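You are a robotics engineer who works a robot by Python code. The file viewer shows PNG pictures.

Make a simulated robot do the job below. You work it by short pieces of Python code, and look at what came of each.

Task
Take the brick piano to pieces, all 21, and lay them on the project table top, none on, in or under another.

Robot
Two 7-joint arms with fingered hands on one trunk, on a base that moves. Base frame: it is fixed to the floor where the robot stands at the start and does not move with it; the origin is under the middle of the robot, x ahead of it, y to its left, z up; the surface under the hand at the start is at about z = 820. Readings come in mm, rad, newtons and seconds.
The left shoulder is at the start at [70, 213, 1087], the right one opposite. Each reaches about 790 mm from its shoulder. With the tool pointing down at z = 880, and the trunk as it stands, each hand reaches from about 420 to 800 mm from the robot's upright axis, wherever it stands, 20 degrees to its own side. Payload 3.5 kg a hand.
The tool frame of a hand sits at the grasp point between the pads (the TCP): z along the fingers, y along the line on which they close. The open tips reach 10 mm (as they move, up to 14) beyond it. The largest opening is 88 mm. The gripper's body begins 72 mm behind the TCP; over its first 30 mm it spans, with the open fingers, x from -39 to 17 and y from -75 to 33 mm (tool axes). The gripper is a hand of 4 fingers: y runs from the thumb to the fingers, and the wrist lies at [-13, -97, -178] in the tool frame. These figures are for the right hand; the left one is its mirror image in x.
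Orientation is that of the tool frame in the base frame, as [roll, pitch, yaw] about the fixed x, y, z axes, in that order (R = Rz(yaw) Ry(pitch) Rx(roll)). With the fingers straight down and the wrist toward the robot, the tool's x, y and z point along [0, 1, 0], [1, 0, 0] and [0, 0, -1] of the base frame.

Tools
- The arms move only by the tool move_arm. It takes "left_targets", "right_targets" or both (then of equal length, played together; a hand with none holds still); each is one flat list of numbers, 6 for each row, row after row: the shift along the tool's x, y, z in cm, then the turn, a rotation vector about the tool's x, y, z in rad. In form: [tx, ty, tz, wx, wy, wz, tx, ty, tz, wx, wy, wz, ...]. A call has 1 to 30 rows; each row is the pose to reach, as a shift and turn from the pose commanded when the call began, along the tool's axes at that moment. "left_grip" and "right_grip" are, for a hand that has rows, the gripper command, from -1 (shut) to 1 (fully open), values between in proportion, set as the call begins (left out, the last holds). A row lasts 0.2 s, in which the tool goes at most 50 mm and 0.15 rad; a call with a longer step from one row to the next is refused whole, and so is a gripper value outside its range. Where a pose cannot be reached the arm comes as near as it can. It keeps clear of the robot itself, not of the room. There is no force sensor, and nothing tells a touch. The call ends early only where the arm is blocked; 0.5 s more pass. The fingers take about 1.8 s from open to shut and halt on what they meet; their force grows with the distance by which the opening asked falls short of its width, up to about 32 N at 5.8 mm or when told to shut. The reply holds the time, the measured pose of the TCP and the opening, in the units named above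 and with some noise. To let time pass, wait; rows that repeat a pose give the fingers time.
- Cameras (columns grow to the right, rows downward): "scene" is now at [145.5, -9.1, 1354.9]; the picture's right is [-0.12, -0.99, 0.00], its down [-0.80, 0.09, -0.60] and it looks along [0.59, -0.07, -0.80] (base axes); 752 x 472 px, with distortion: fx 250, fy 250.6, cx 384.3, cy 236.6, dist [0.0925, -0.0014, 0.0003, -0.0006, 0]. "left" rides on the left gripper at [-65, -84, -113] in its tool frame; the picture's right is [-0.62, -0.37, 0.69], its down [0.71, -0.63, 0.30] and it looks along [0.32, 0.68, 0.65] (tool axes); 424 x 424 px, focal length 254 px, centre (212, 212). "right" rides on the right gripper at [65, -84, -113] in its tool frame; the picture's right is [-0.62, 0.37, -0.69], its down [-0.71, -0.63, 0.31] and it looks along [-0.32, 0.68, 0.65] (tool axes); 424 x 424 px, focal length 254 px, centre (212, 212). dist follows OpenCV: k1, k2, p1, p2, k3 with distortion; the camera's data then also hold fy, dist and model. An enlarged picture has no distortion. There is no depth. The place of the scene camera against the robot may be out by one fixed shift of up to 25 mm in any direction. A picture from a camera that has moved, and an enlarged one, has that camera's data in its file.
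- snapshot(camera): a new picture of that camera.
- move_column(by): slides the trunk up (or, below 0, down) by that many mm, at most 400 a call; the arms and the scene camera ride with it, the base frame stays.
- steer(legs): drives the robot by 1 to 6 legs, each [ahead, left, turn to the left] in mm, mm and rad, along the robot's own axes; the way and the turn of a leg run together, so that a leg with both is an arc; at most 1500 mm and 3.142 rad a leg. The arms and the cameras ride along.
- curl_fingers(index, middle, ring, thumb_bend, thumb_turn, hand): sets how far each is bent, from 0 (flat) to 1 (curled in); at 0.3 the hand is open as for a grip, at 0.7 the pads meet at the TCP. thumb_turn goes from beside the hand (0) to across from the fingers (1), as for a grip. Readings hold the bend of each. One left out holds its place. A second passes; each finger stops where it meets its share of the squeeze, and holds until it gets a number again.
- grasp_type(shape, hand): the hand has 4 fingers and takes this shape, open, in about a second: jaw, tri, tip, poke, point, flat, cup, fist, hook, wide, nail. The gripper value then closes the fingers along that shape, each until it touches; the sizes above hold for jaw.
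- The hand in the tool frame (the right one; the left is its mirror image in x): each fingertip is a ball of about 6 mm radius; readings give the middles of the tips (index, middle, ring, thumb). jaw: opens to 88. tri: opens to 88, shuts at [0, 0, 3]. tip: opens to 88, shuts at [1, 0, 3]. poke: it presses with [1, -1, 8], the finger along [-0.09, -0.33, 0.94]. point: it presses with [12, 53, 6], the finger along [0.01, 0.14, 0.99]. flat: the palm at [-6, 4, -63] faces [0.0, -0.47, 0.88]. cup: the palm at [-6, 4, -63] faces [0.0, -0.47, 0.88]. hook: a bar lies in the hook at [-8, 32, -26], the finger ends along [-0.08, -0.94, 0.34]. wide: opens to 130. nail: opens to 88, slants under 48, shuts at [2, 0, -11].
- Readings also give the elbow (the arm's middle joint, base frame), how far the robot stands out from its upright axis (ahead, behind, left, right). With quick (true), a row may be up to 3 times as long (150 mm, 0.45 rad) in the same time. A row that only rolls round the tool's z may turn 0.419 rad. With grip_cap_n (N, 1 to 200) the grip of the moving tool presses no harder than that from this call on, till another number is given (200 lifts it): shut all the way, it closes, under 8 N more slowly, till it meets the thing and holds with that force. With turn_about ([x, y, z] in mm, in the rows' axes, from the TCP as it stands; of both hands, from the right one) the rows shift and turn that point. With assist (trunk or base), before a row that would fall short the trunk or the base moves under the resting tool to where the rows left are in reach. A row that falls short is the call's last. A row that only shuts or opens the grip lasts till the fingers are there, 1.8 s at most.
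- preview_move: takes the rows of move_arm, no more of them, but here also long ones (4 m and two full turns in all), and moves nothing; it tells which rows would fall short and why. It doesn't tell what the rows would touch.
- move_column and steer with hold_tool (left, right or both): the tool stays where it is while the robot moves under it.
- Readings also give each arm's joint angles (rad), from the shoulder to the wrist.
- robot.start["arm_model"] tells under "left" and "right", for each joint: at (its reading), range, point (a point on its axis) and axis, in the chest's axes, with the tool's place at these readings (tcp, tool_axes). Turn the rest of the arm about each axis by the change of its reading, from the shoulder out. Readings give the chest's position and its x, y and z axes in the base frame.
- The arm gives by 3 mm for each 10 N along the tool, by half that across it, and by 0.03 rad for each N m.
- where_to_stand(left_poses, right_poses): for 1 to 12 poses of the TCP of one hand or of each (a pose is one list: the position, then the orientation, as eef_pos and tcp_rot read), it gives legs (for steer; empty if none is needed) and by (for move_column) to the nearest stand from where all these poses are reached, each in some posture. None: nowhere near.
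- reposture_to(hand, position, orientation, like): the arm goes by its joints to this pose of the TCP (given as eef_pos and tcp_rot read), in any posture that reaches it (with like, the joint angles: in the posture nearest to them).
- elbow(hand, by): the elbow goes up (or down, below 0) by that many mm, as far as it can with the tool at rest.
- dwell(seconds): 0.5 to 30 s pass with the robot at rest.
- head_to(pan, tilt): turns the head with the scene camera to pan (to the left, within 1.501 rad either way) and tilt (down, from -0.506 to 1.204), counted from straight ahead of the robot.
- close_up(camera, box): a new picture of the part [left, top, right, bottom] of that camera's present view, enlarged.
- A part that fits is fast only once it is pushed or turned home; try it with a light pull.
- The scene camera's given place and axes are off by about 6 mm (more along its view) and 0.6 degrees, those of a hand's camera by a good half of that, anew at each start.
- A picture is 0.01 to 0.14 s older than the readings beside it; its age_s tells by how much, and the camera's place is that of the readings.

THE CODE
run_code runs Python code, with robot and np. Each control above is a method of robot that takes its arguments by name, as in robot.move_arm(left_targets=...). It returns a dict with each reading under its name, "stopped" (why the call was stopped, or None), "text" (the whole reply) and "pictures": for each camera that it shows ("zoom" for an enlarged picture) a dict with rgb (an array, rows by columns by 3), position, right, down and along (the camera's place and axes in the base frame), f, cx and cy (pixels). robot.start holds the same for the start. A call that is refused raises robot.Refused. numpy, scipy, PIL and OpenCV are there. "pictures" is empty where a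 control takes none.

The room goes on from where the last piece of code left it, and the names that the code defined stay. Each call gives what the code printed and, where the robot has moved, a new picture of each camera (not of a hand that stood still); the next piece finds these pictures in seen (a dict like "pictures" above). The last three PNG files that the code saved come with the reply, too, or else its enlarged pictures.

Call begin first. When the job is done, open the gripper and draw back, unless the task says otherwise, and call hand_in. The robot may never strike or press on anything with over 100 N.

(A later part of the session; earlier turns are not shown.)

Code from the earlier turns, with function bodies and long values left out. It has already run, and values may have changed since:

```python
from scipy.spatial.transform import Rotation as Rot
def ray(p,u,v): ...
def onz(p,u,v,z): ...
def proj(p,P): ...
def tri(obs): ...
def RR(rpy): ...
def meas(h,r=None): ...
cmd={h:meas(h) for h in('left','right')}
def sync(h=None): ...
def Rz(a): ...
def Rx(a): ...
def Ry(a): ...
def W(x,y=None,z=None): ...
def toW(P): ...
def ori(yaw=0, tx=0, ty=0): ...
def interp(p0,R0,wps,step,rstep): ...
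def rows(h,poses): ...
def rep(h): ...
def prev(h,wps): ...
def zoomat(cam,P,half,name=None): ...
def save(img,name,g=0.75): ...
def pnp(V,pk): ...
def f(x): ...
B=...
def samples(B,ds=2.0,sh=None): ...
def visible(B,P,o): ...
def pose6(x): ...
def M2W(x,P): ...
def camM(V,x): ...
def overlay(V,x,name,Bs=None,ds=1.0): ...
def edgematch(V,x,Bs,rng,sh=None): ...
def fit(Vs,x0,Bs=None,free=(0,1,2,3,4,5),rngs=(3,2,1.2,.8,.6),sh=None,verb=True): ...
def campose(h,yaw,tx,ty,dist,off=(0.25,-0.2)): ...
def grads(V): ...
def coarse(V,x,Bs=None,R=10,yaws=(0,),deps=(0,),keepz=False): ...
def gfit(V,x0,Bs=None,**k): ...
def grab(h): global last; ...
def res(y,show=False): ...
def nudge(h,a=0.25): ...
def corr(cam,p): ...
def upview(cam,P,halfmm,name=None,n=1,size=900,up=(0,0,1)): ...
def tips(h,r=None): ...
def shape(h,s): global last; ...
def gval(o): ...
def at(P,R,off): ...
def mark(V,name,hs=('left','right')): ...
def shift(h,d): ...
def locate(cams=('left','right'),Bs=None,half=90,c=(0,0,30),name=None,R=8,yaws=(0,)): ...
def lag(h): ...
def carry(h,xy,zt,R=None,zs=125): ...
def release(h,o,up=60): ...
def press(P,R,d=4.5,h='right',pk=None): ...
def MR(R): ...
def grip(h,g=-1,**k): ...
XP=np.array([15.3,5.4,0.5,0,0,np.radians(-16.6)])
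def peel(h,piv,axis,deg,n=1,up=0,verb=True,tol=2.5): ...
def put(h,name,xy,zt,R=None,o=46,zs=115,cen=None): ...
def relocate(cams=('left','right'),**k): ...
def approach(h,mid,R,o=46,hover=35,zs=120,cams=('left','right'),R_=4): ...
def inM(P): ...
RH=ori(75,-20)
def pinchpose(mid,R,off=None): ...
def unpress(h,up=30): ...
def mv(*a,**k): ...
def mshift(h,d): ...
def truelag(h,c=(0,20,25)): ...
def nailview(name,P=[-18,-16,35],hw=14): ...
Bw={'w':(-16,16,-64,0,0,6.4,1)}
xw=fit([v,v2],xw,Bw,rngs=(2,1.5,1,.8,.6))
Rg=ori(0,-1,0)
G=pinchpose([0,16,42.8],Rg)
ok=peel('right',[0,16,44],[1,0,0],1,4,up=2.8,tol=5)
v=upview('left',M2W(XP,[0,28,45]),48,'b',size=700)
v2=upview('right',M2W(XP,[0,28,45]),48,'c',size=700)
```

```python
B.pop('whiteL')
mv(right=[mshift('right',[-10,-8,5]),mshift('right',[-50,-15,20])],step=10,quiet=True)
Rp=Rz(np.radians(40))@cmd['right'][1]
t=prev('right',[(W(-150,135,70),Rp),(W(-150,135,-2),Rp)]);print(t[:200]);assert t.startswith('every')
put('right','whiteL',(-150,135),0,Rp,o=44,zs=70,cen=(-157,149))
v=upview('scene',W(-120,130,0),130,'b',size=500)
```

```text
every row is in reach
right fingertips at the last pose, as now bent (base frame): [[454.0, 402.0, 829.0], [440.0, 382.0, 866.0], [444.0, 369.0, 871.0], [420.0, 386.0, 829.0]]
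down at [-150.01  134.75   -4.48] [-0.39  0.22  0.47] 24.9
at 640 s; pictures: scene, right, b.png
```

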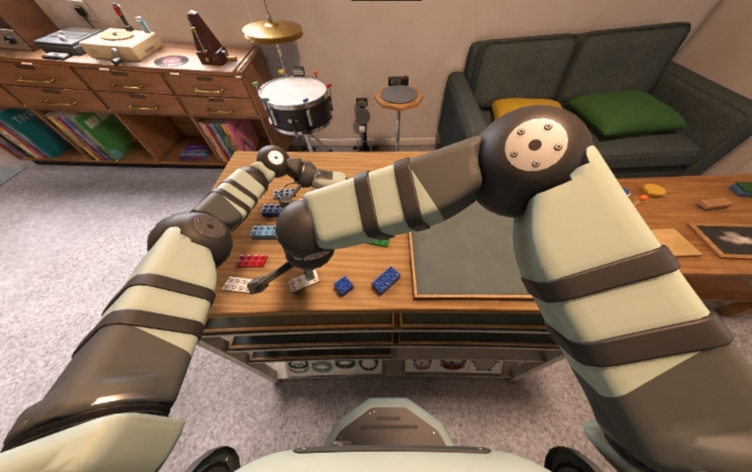

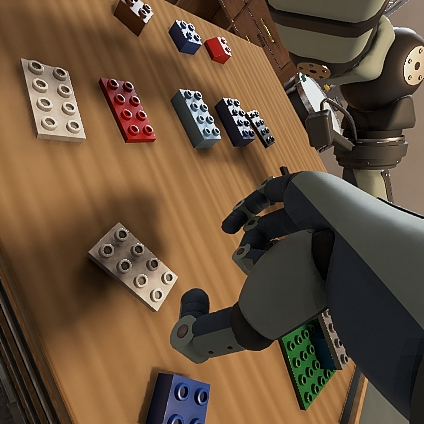

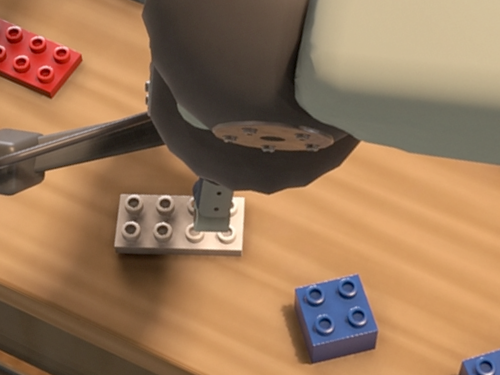

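```python
mv(right=[(W(-120,40,110),ori(45,-10)),(W(0,-110,110),RH)],quiet=True);nudge('right')
unpress('left',60)
mv(left=(W(20,130,110),ori(-15,0)),quiet=True);nudge('left')
shape('right','poke');shape('left','tip');mv(lg=gval(76),grip_cap_n=200,quiet=True)
relocate(R=5)
press([32,-48,32],RH,6.5)
OFF=[0,0,3.0]
Rg=ori(0,-0.5,-5)
approach('left',[16,10,28.9],Rg,o=76,hover=35,zs=90)
grip('left',gval(48),grip_cap_n=24);print(inM(tips('left')[[0,3]]),lag('left'))
v=upview('right',M2W(XP,[0,10,28]),45);mark(v,'a')
ok=peel('left',[16,64,25.6],[-1,0,0],4,1,up=2.0,tol=6)
v=upview('left',M2W(XP,[5,30,25]),60,'b',size=700)
v=upview('scene',M2W(XP,[0,30,20]),60,'c',size=700)
```

```text
left sees model at [19.22 18.72  0.31] [ -0.72   0.08 -13.74]
right sees model at [18.69 18.37  1.52] [  0.29   0.1  -13.28]
right at [ 41.02 -36.48  39.59] err [0.94 2.28 5.93] rot [ 0.45 -0.42  0.19] open 0.0
tip [ 38.72 -35.06  38.06]
left sees model at [17.98 19.11  0.26] [  0.15   0.16 -13.44]
right sees model at [18.71 18.85  0.76] [  0.21  -0.03 -13.26]
left at [35.98 24.62 32.99] err [-0.28 -0.66  0.61] rot [ 0.06 -0.3  -0.03] open 78.6
left grip 61.9 [71.55 16.78 29.08  2.45 32.68 29.08]
[[ 52.28  10.15  28.58]
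 [-18.63   9.66  28.58]] [-0.79 -0.49  0.31]
lag [-1.03  0.65 -3.13] other [-0.51 -0.12  7.33] open 61.9 [  0.8  36.9   4.1  -1.1 -33.5   3. ]
at 664 s; pictures: scene, right, left, a.png, b.png, c.png
```

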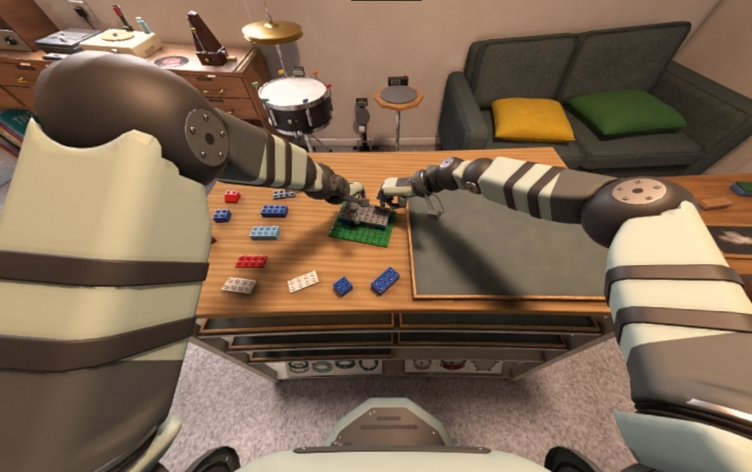

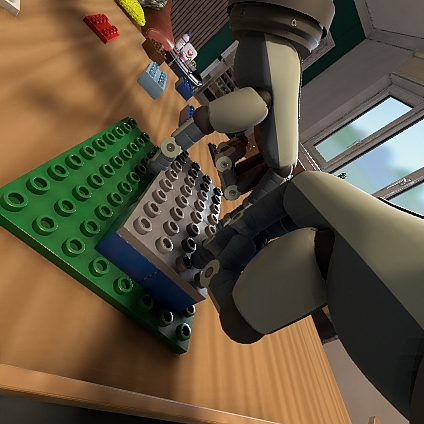

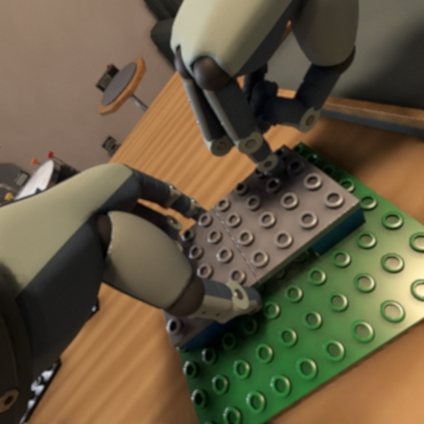

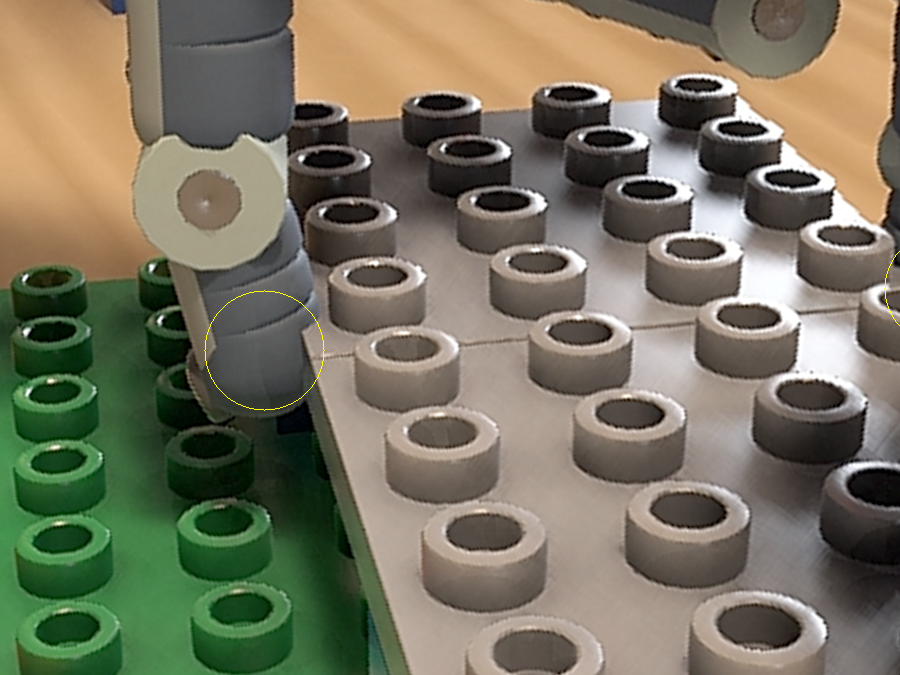

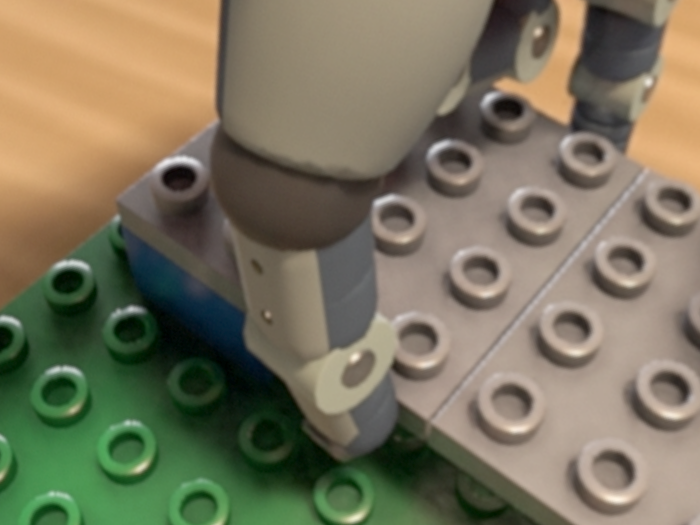

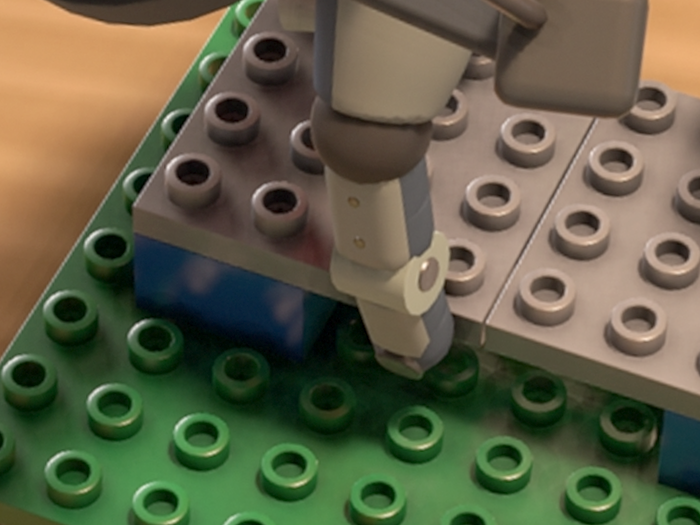

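```python
mv(right=shift('right',[0,0,-2]),quiet=True)
ok=peel('left',[16,64,27],[-1,0,0],2,1,up=0.8,tol=6)
v=upview('left',M2W(XP,[5,30,25]),60,'b',size=700)
v=upview('scene',M2W(XP,[0,30,20]),60,'c',size=700)
```

```text
lag [ 0.2  -0.05 -3.88] other [-1.14 -1.27  9.23] open 61.9 [  0.8  36.9   4.1  -1.1 -33.5   3. ]
at 665 s; pictures: scene, b.png, c.png
```

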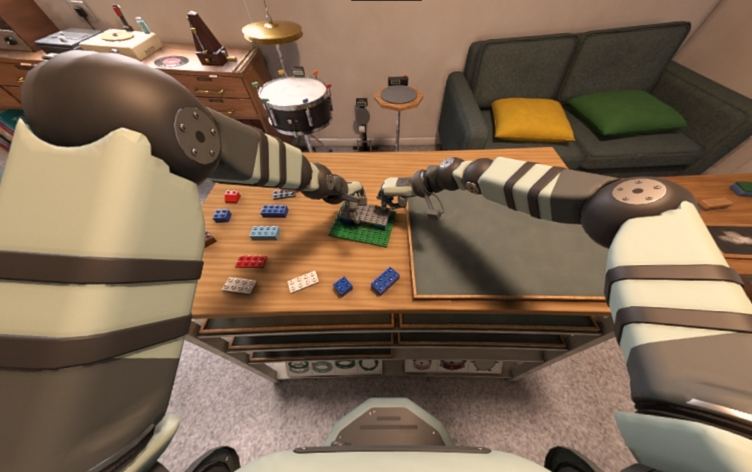

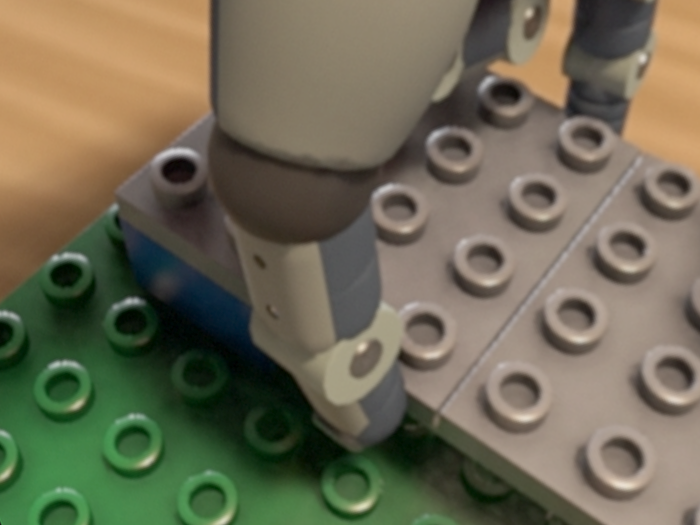

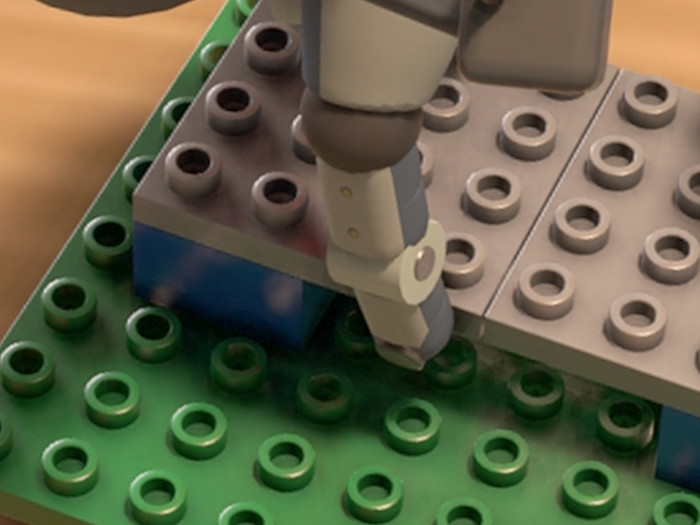

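```python
peel('left',[16,64,27],[1,0,0],5,1,up=-2.5,tol=99)
mv(lg=gval(76),quiet=True);mv(lg=gval(76),quiet=True)
mv(right=shift('right',[0,0,4]),quiet=True)
mv(left=shift('left',[0,0,50]),quiet=True,step=15)
Rv=MR(ori(-15,-33,0))
c=np.array([-65,-84,-113.]);Pc=M2W(XP,[-215,10,85])
G=(Pc-Rv@c,Rv);print(toW(G[0]),toW(G[0]+Rv@[13,-97,-178]),toW(G[0]+Rv@[0,-50,0]),inM(toW(G[0]+Rv@[0,50,0])));print(prev('left',G))
```

```text
lag [ 0.63  0.69 -0.33] other [0.68 0.15 7.73] open 61.9 [ -0.7  34.8   5.   -0.2 -34.5   3.1]
[-41.51  72.88  36.48] [-192.24  168.99  132.93] [-78.41  92.79   9.25] [-30.18  27.77  63.21]
every row is in reach
left fingertips at the last pose, as now bent (base frame): [[576.0, 304.0, 876.0], [526.0, 345.0, 888.0], [528.0, 359.0, 892.0], [512.0, 344.0, 829.0]]
at 670 s; pictures: scene, left
```

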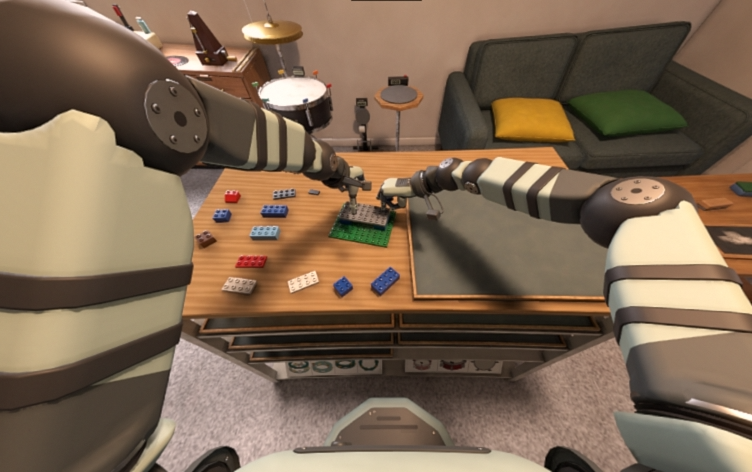

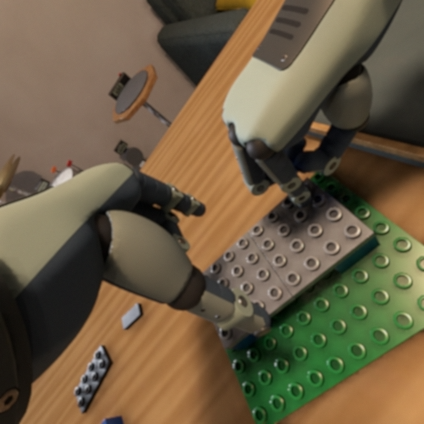

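```python
mv(lg=gval(8),quiet=True)
Pc=M2W(XP,[-275,0,88]);G=(Pc-Rv@c,Rv);print(toW(G[0]))
t=prev('left',[(G[0]+[0,0,50],Rv),G]);print(t[:200]);assert t.startswith('every')
mv(left=[(G[0]+[0,0,50],Rv),G],step=25)
v=upview('left',M2W(XP,[0,0,18]),(70,35),'a',size=1100,n=2)
```

```text
[-102.19   77.01   39.48]
every row is in reach
left fingertips at the last pose, as now bent (base frame): [[485.0, 329.0, 860.0], [465.0, 352.0, 891.0], [467.0, 367.0, 896.0], [478.0, 334.0, 855.0]]
left at [-102.3    77.31   39.59] err [-0.1   0.3   0.12] rot [-0.12  0.02 -0.17] open 8.3
at 674 s; pictures: scene, left, a.png
```

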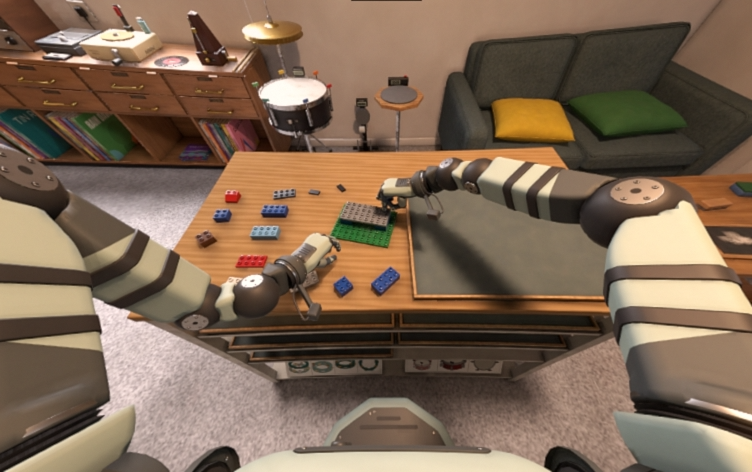

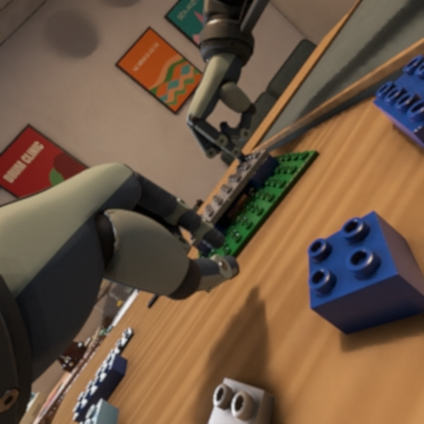

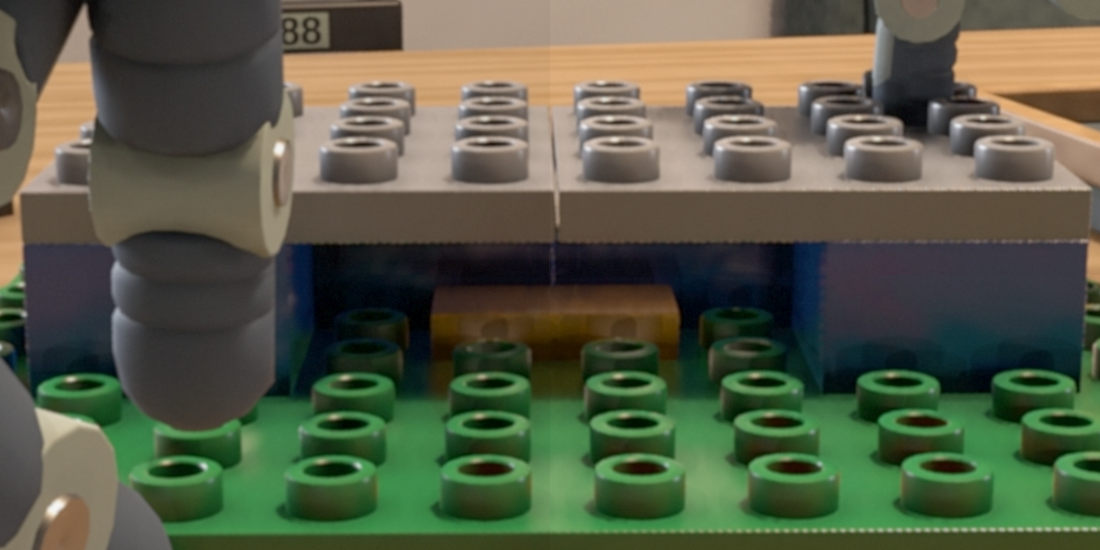

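```python
B['legBL']=(16,48,0,64,6.4,25.6,1);B['legBR']=(16,48,-64,0,6.4,25.6,1);B['pedal']=(0,16,-16,16,6.4,12.8,0)
mv(left=shift('left',[0,0,60]),quiet=True)
unpress('right',25)
relocate(('right','scene'),R=4)
press([16,-16,32],RH,8.5)
OFF=[0,0,3.3]
Rg=ori(0,-8,-10)
approach('left',[16.5,21,24.8],Rg,o=76,hover=35,zs=100)
print(inM(tips('left')[[0,3]]))
grip('left',gval(50),grip_cap_n=26);print(inM(tips('left')[[0,3]]),lag('left'))
v=upview('right',M2W(XP,[-10,20,24]),35);mark(v,'a')
v=upview('left',M2W(XP,[5,20,25]),60,'b',size=700)
```

```text
right sees model at [20.93 21.48  1.56] [  0.28  -0.08 -12.85]
scene sees model at [20.2  21.05 -0.04] [ -0.67  -0.04 -13.03]
right at [33.17 -1.02 40.09] err [-0.64  0.05  8.43] rot [ 0.43 -0.29  0.01] open 0.0
tip [31.64 -0.18 38.11]
left sees model at [20.2  22.9   0.45] [  0.07   0.15 -12.84]
right sees model at [21.27 22.38  0.26] [  0.14   0.15 -12.8 ]
left at [40.43 40.65 29.39] err [-0.74  0.53  0.88] rot [-0.19 -0.23 -0.16] open 76.9
[[ 59.61  21.75  32.08]
 [-29.29  21.82  20.1 ]]
left grip 53.7 [73.39 32.62 27.7   8.4  47.43 19.8 ]
[[ 49.12  21.41  27.2 ]
 [-17.53  21.43  19.3 ]] [-0.81  0.12 -1.22]
at 687 s; pictures: scene, right, left, a.png, b.png
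```

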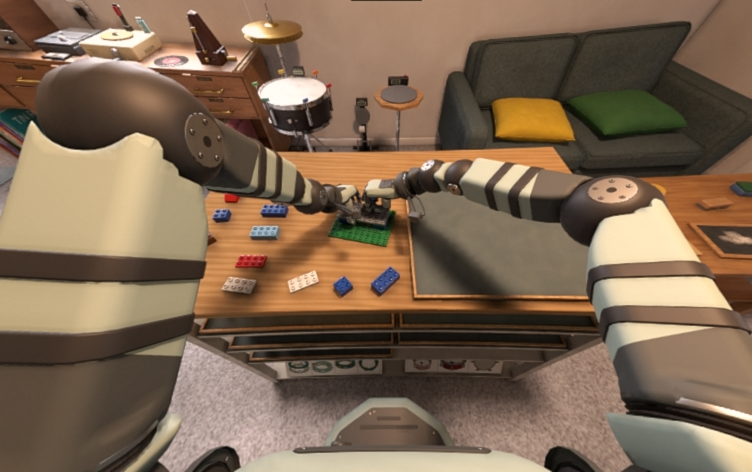

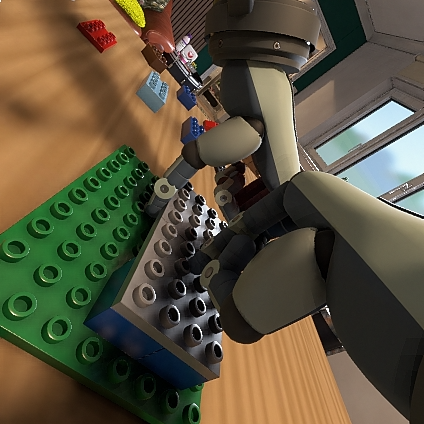

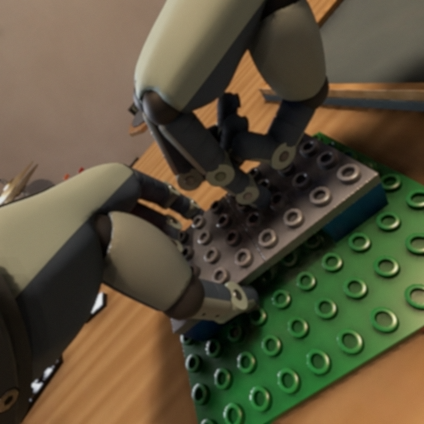

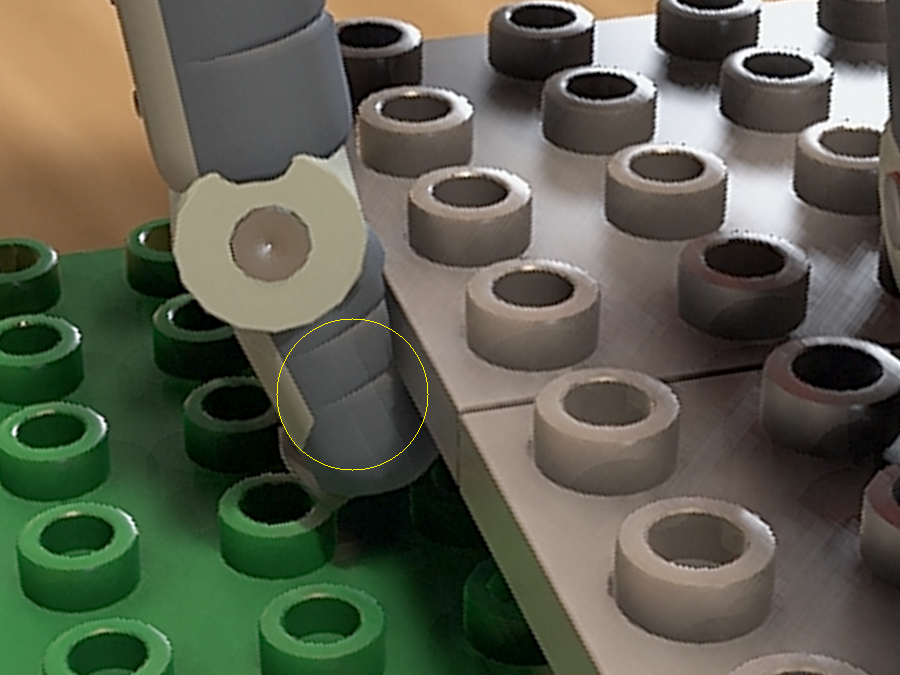

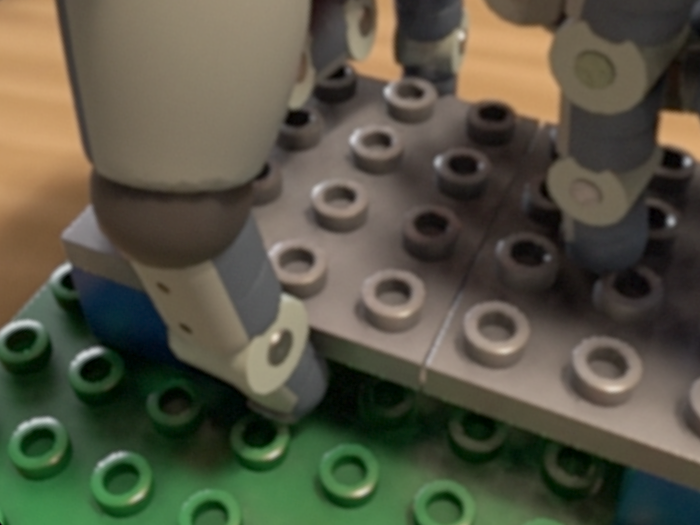

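```python
ok=peel('left',[50,20,27],[0,1,0],3,1,up=2.0,tol=6)
v=upview('right',M2W(XP,[0,20,26]),45,'a',size=700)
if ok: ok=peel('left',[50,20,28],[0,1,0],2.5,1,up=0.3,tol=6)
v=upview('right',M2W(XP,[0,20,26]),45,'b',size=700)
v=upview('left',M2W(XP,[5,25,25]),60,'c',size=700)
```

```text
lag [-0.62  0.37 -3.6 ] other [0.85 3.35 8.53] open 55.5 [ -1.   33.7   4.5   0.2 -34.    3.4]
lag [-1.2  -1.32 -4.07] other [ 1.85  3.32 10.03] open 54.9 [ -0.3  34.2   3.7   0.2 -34.    3.4]
at 688 s; pictures: scene, left, a.png, b.png, c.png
```

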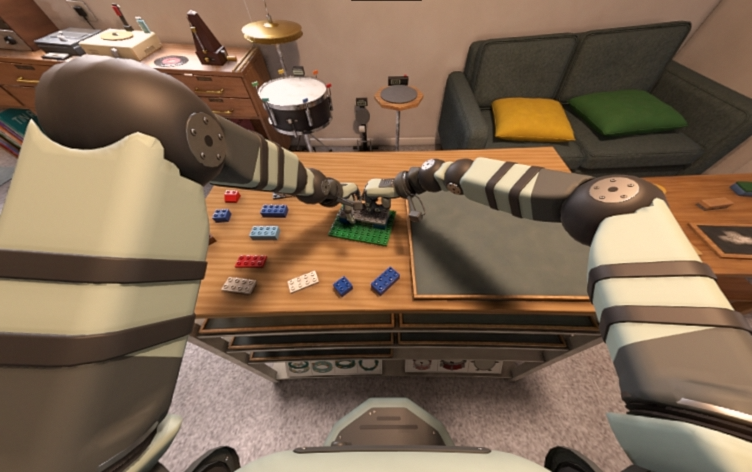

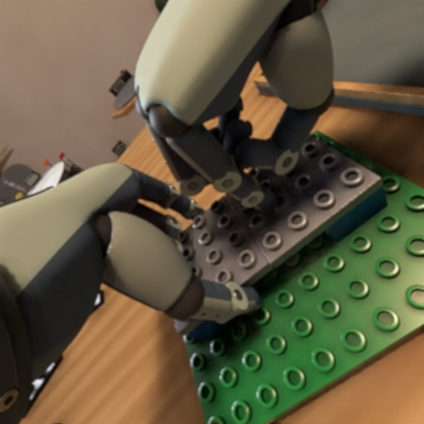

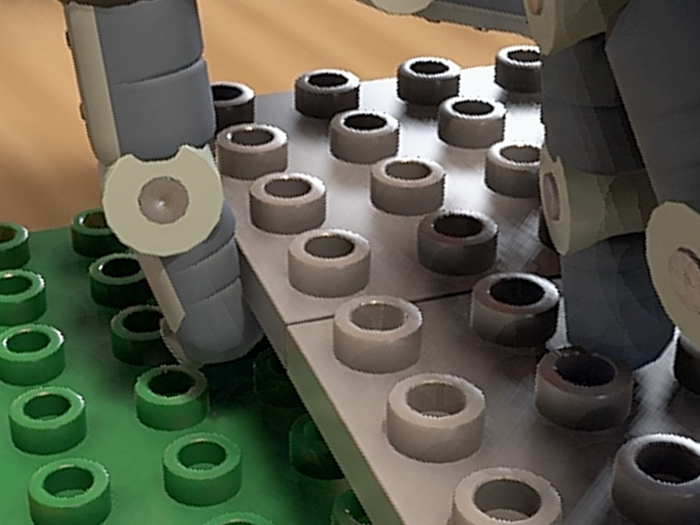

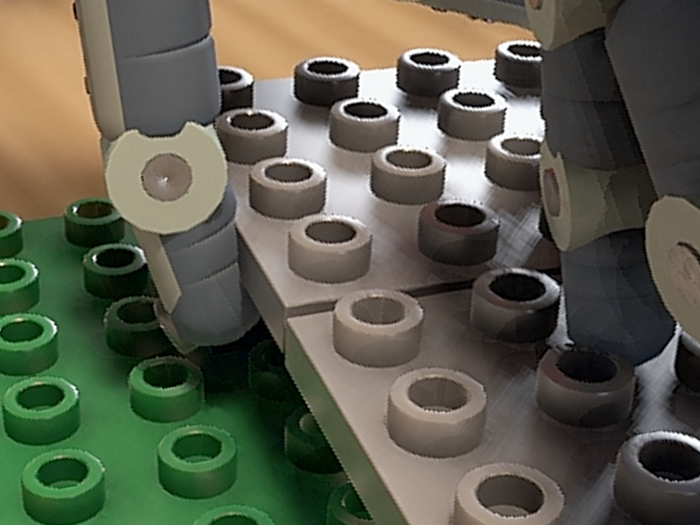

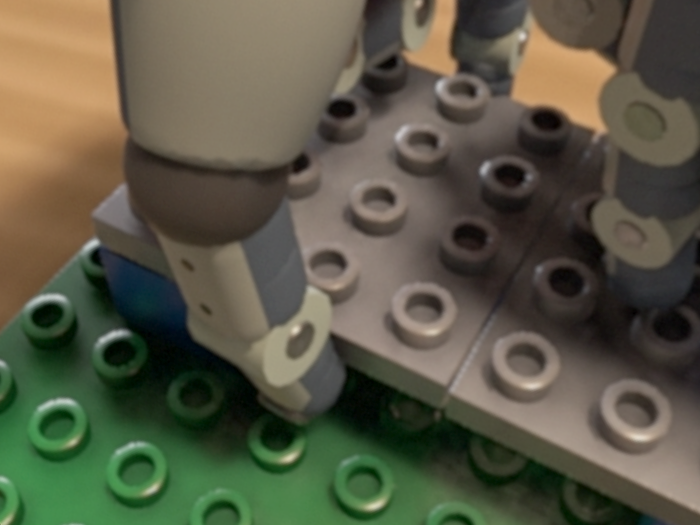

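```python
ok=peel('left',[50,20,28],[0,1,0],2.5,1,up=0.2,tol=6)
v=upview('right',M2W(XP,[0,20,26]),45,'b',size=700)
v=upview('left',M2W(XP,[5,30,22]),60,'c',size=700)
v=upview('scene',M2W(XP,[0,30,20]),60,'a',size=700)
```

```text
lag [3.   0.84 6.07] other [-0.17  3.59  8.43] open 29.9 [  0.8  21.8   3.6  -1.5 -10.   -2.1]
grip changed
at 689 s; pictures: scene, left, b.png, c.png, a.png
```

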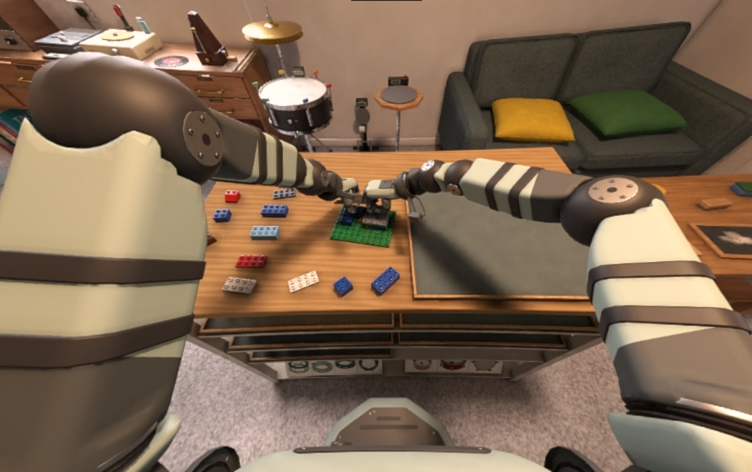

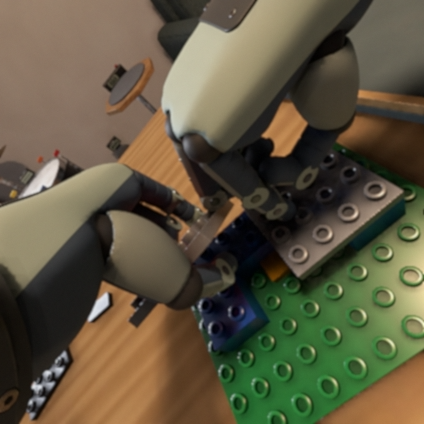

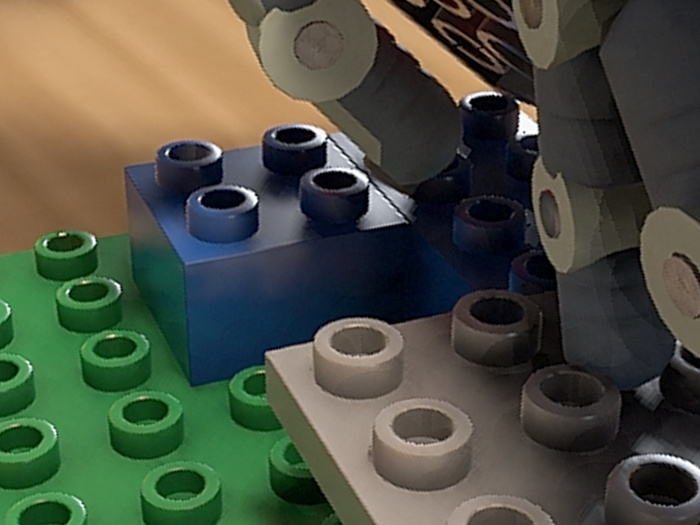

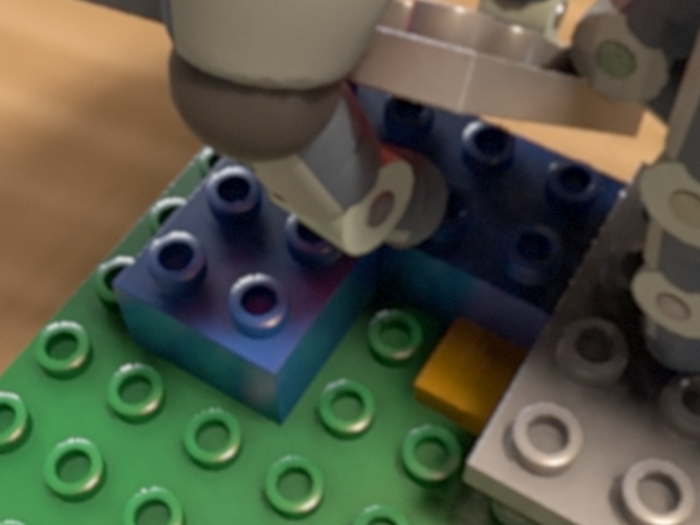

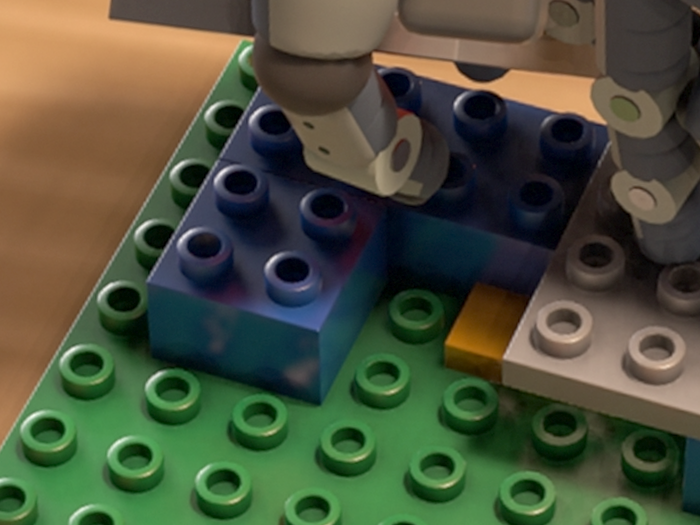

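```python
last=robot.dwell(seconds=0.5);print(last['left_opening'],last['left_fingertips'],lag('left'),inM(tips('left')))
v=upview('right',M2W(XP,[15,25,55]),55,'b',size=800)
v=upview('left',M2W(XP,[15,30,55]),75,'c',size=800)
v=upview('scene',M2W(XP,[15,30,50]),75,'a',size=800)
```

```text
33.7 [[0.0, 23.8, 2.7], [7.6, -1.0, -51.5], [21.0, -4.0, -54.8], [0.4, -21.7, 2.1]] [1.5  0.84 3.37] [[41.72 22.25 36.16]
 [16.43 39.08 88.01]
 [13.43 52.85 88.92]
 [-3.78 22.77 36.25]]
at 689 s; pictures: scene, left, b.png, c.png, a.png
```

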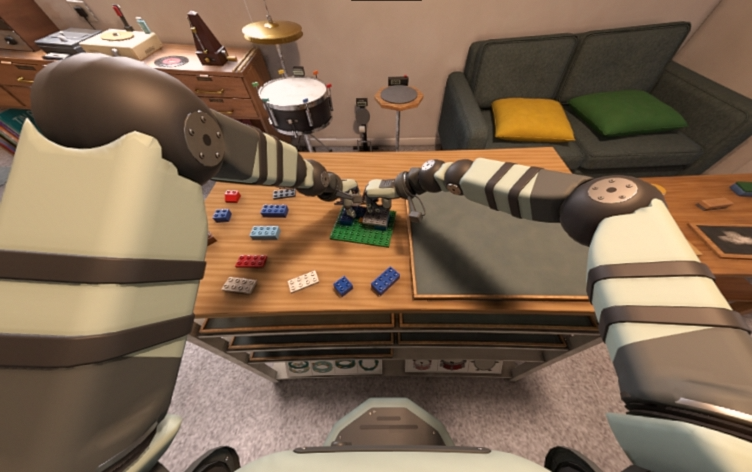

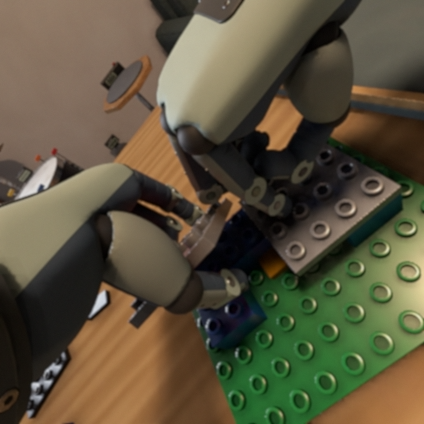

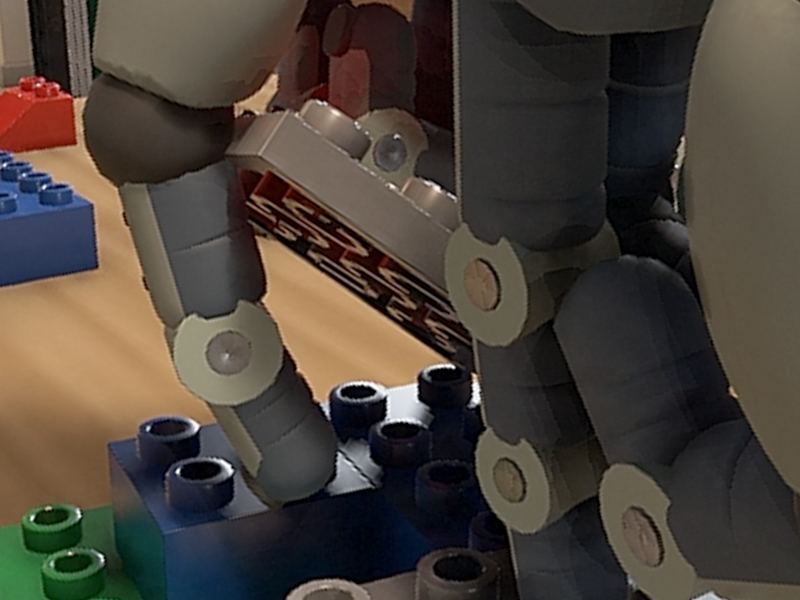

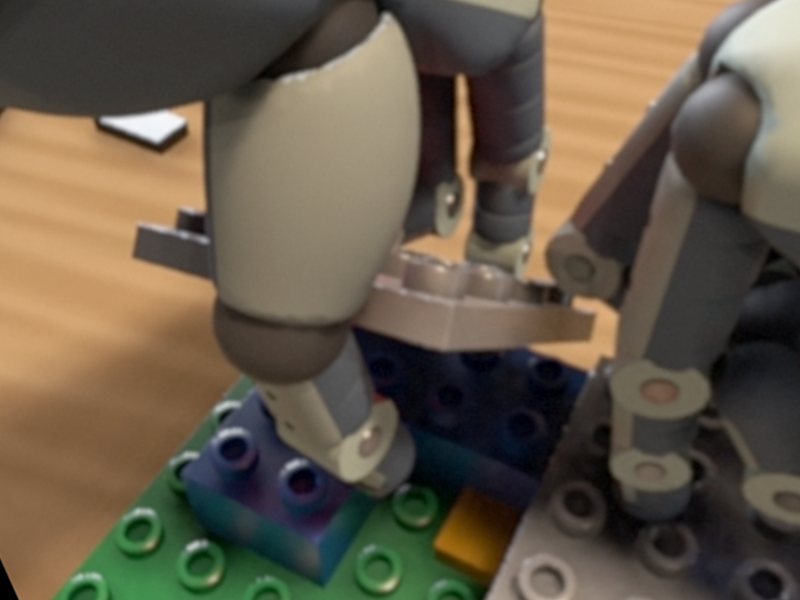

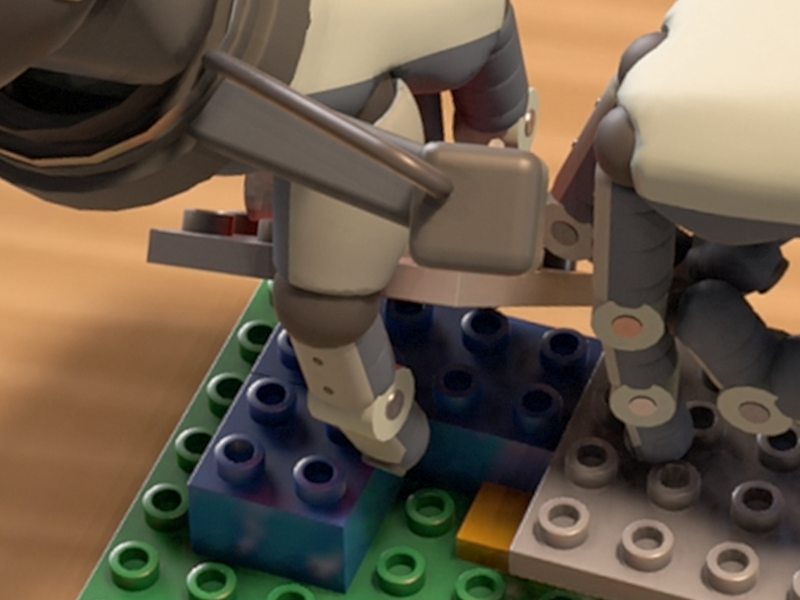

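```python
B.pop('greyL')
p0=robot.close_up(camera='left',box=[110,180,270,340])['pictures']['zoom']['rgb']
mv(left=[shift('left',[0,0,6]),mshift('left',[0,8,14])],step=3)
p1=robot.close_up(camera='left',box=[110,180,270,340])['pictures']['zoom']['rgb']
save(np.hstack([p0,p1]),'a')
v=upview('right',M2W(XP,[15,30,62]),55,'b',size=600)
```

```text
left at [42.75 48.01 50.49] err [-0.75  0.22  0.77] rot [ 0.01 -0.09  0.01] open 38.5
at 691 s; pictures: scene, left, a.png, b.png
```

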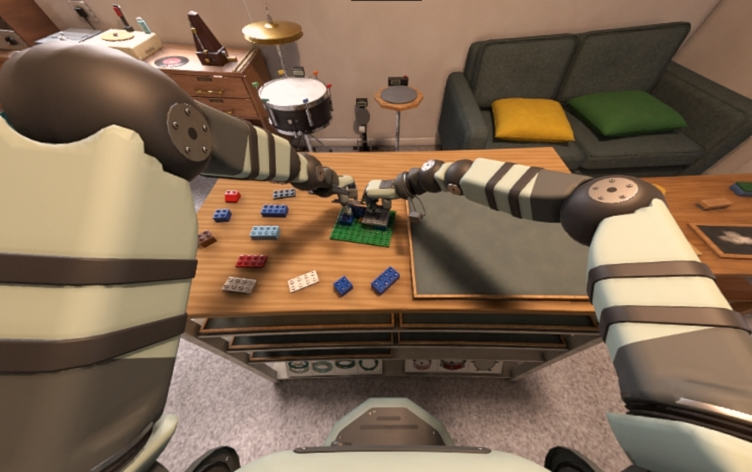

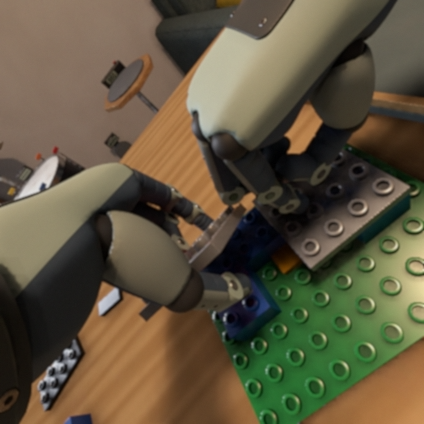

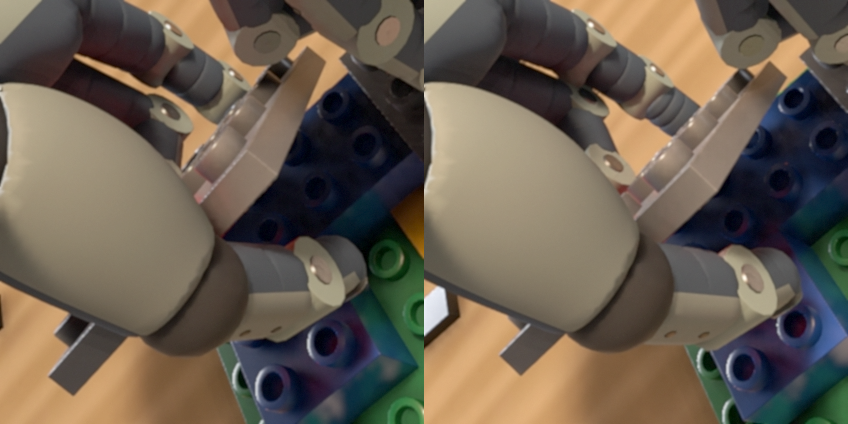

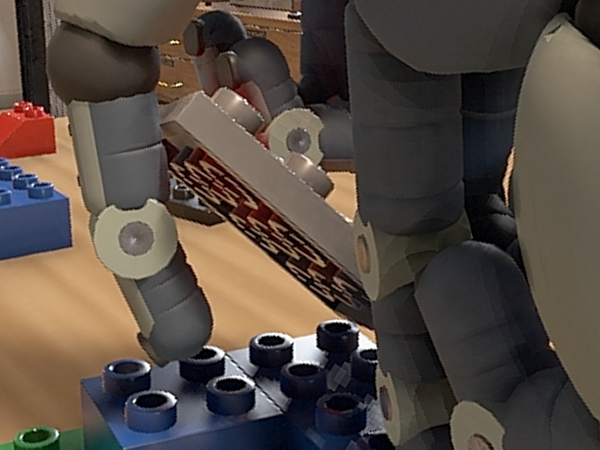

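```python
mv(lg=gval(26),grip_cap_n=10,quiet=True);mv(lg=gval(26),quiet=True)
print(last['left_opening'],last['left_fingertips'])
p0=robot.close_up(camera='left',box=[110,180,270,340])['pictures']['zoom']['rgb']
mv(left=mshift('left',[0,15,2]),step=4)
p1=robot.close_up(camera='left',box=[110,180,270,340])['pictures']['zoom']['rgb']
save(np.hstack([p0,p1]),'a')
v=upview('right',M2W(XP,[15,40,62]),55,'b',size=600)
```

```text
24.3 [[-0.3, 17.2, 3.2], [7.5, -3.0, -44.3], [20.8, -4.9, -50.7], [0.0, -16.0, 1.8]]
left at [45.46 63.13 52.29] err [-1.37  0.71  0.57] rot [-0.17 -0.11  0.14] open 26.7
at 694 s; pictures: scene, left, a.png, b.png
```

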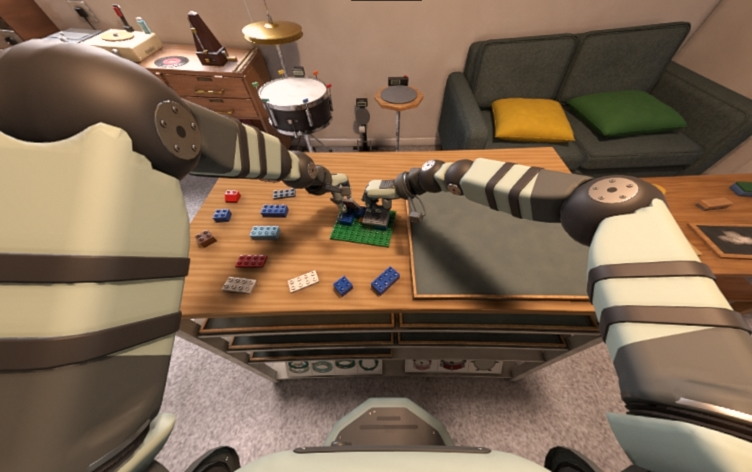

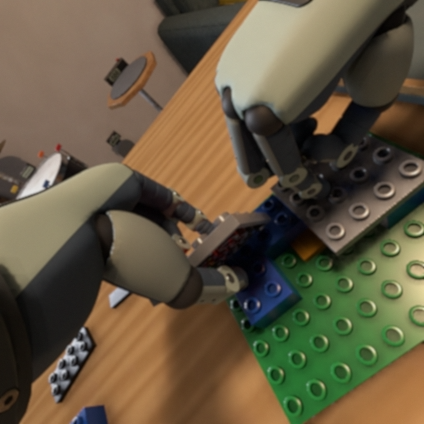

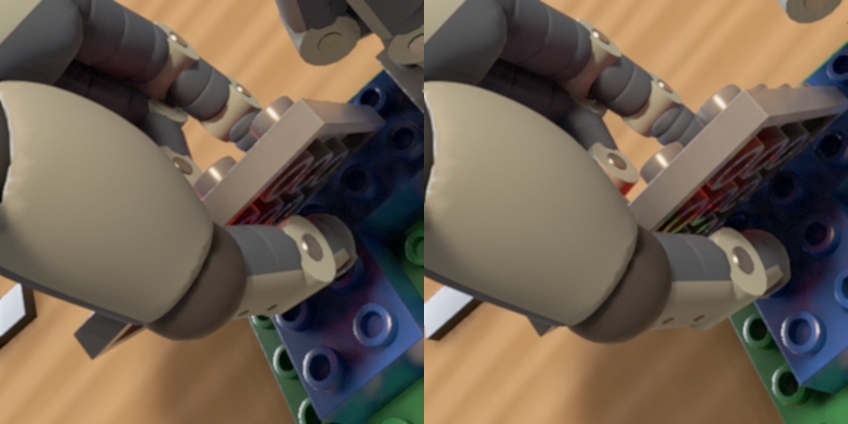

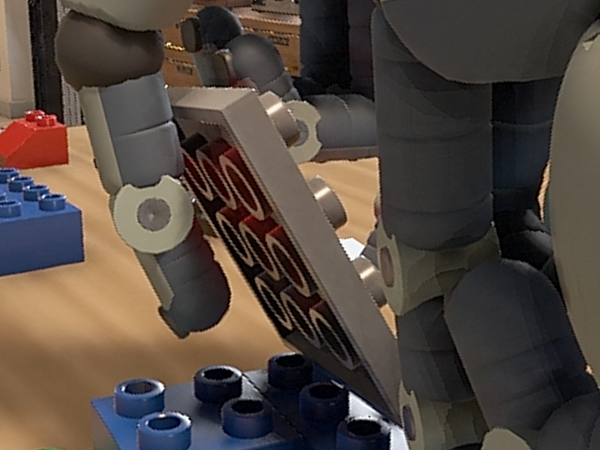

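```python
print(inM(tips('left')[[0,3]]))
v=upview('scene',M2W(XP,[20,45,45]),65,'a',size=800)
v1=upview('left',M2W(XP,[20,45,50]),65,'b',size=800)
v2=upview('right',M2W(XP,[25,40,45]),55,'c',size=800)
```

```text
[[33.63 45.25 49.26]
 [-4.16 44.32 48.4 ]]
at 694 s; pictures: a.png, b.png, c.png
```

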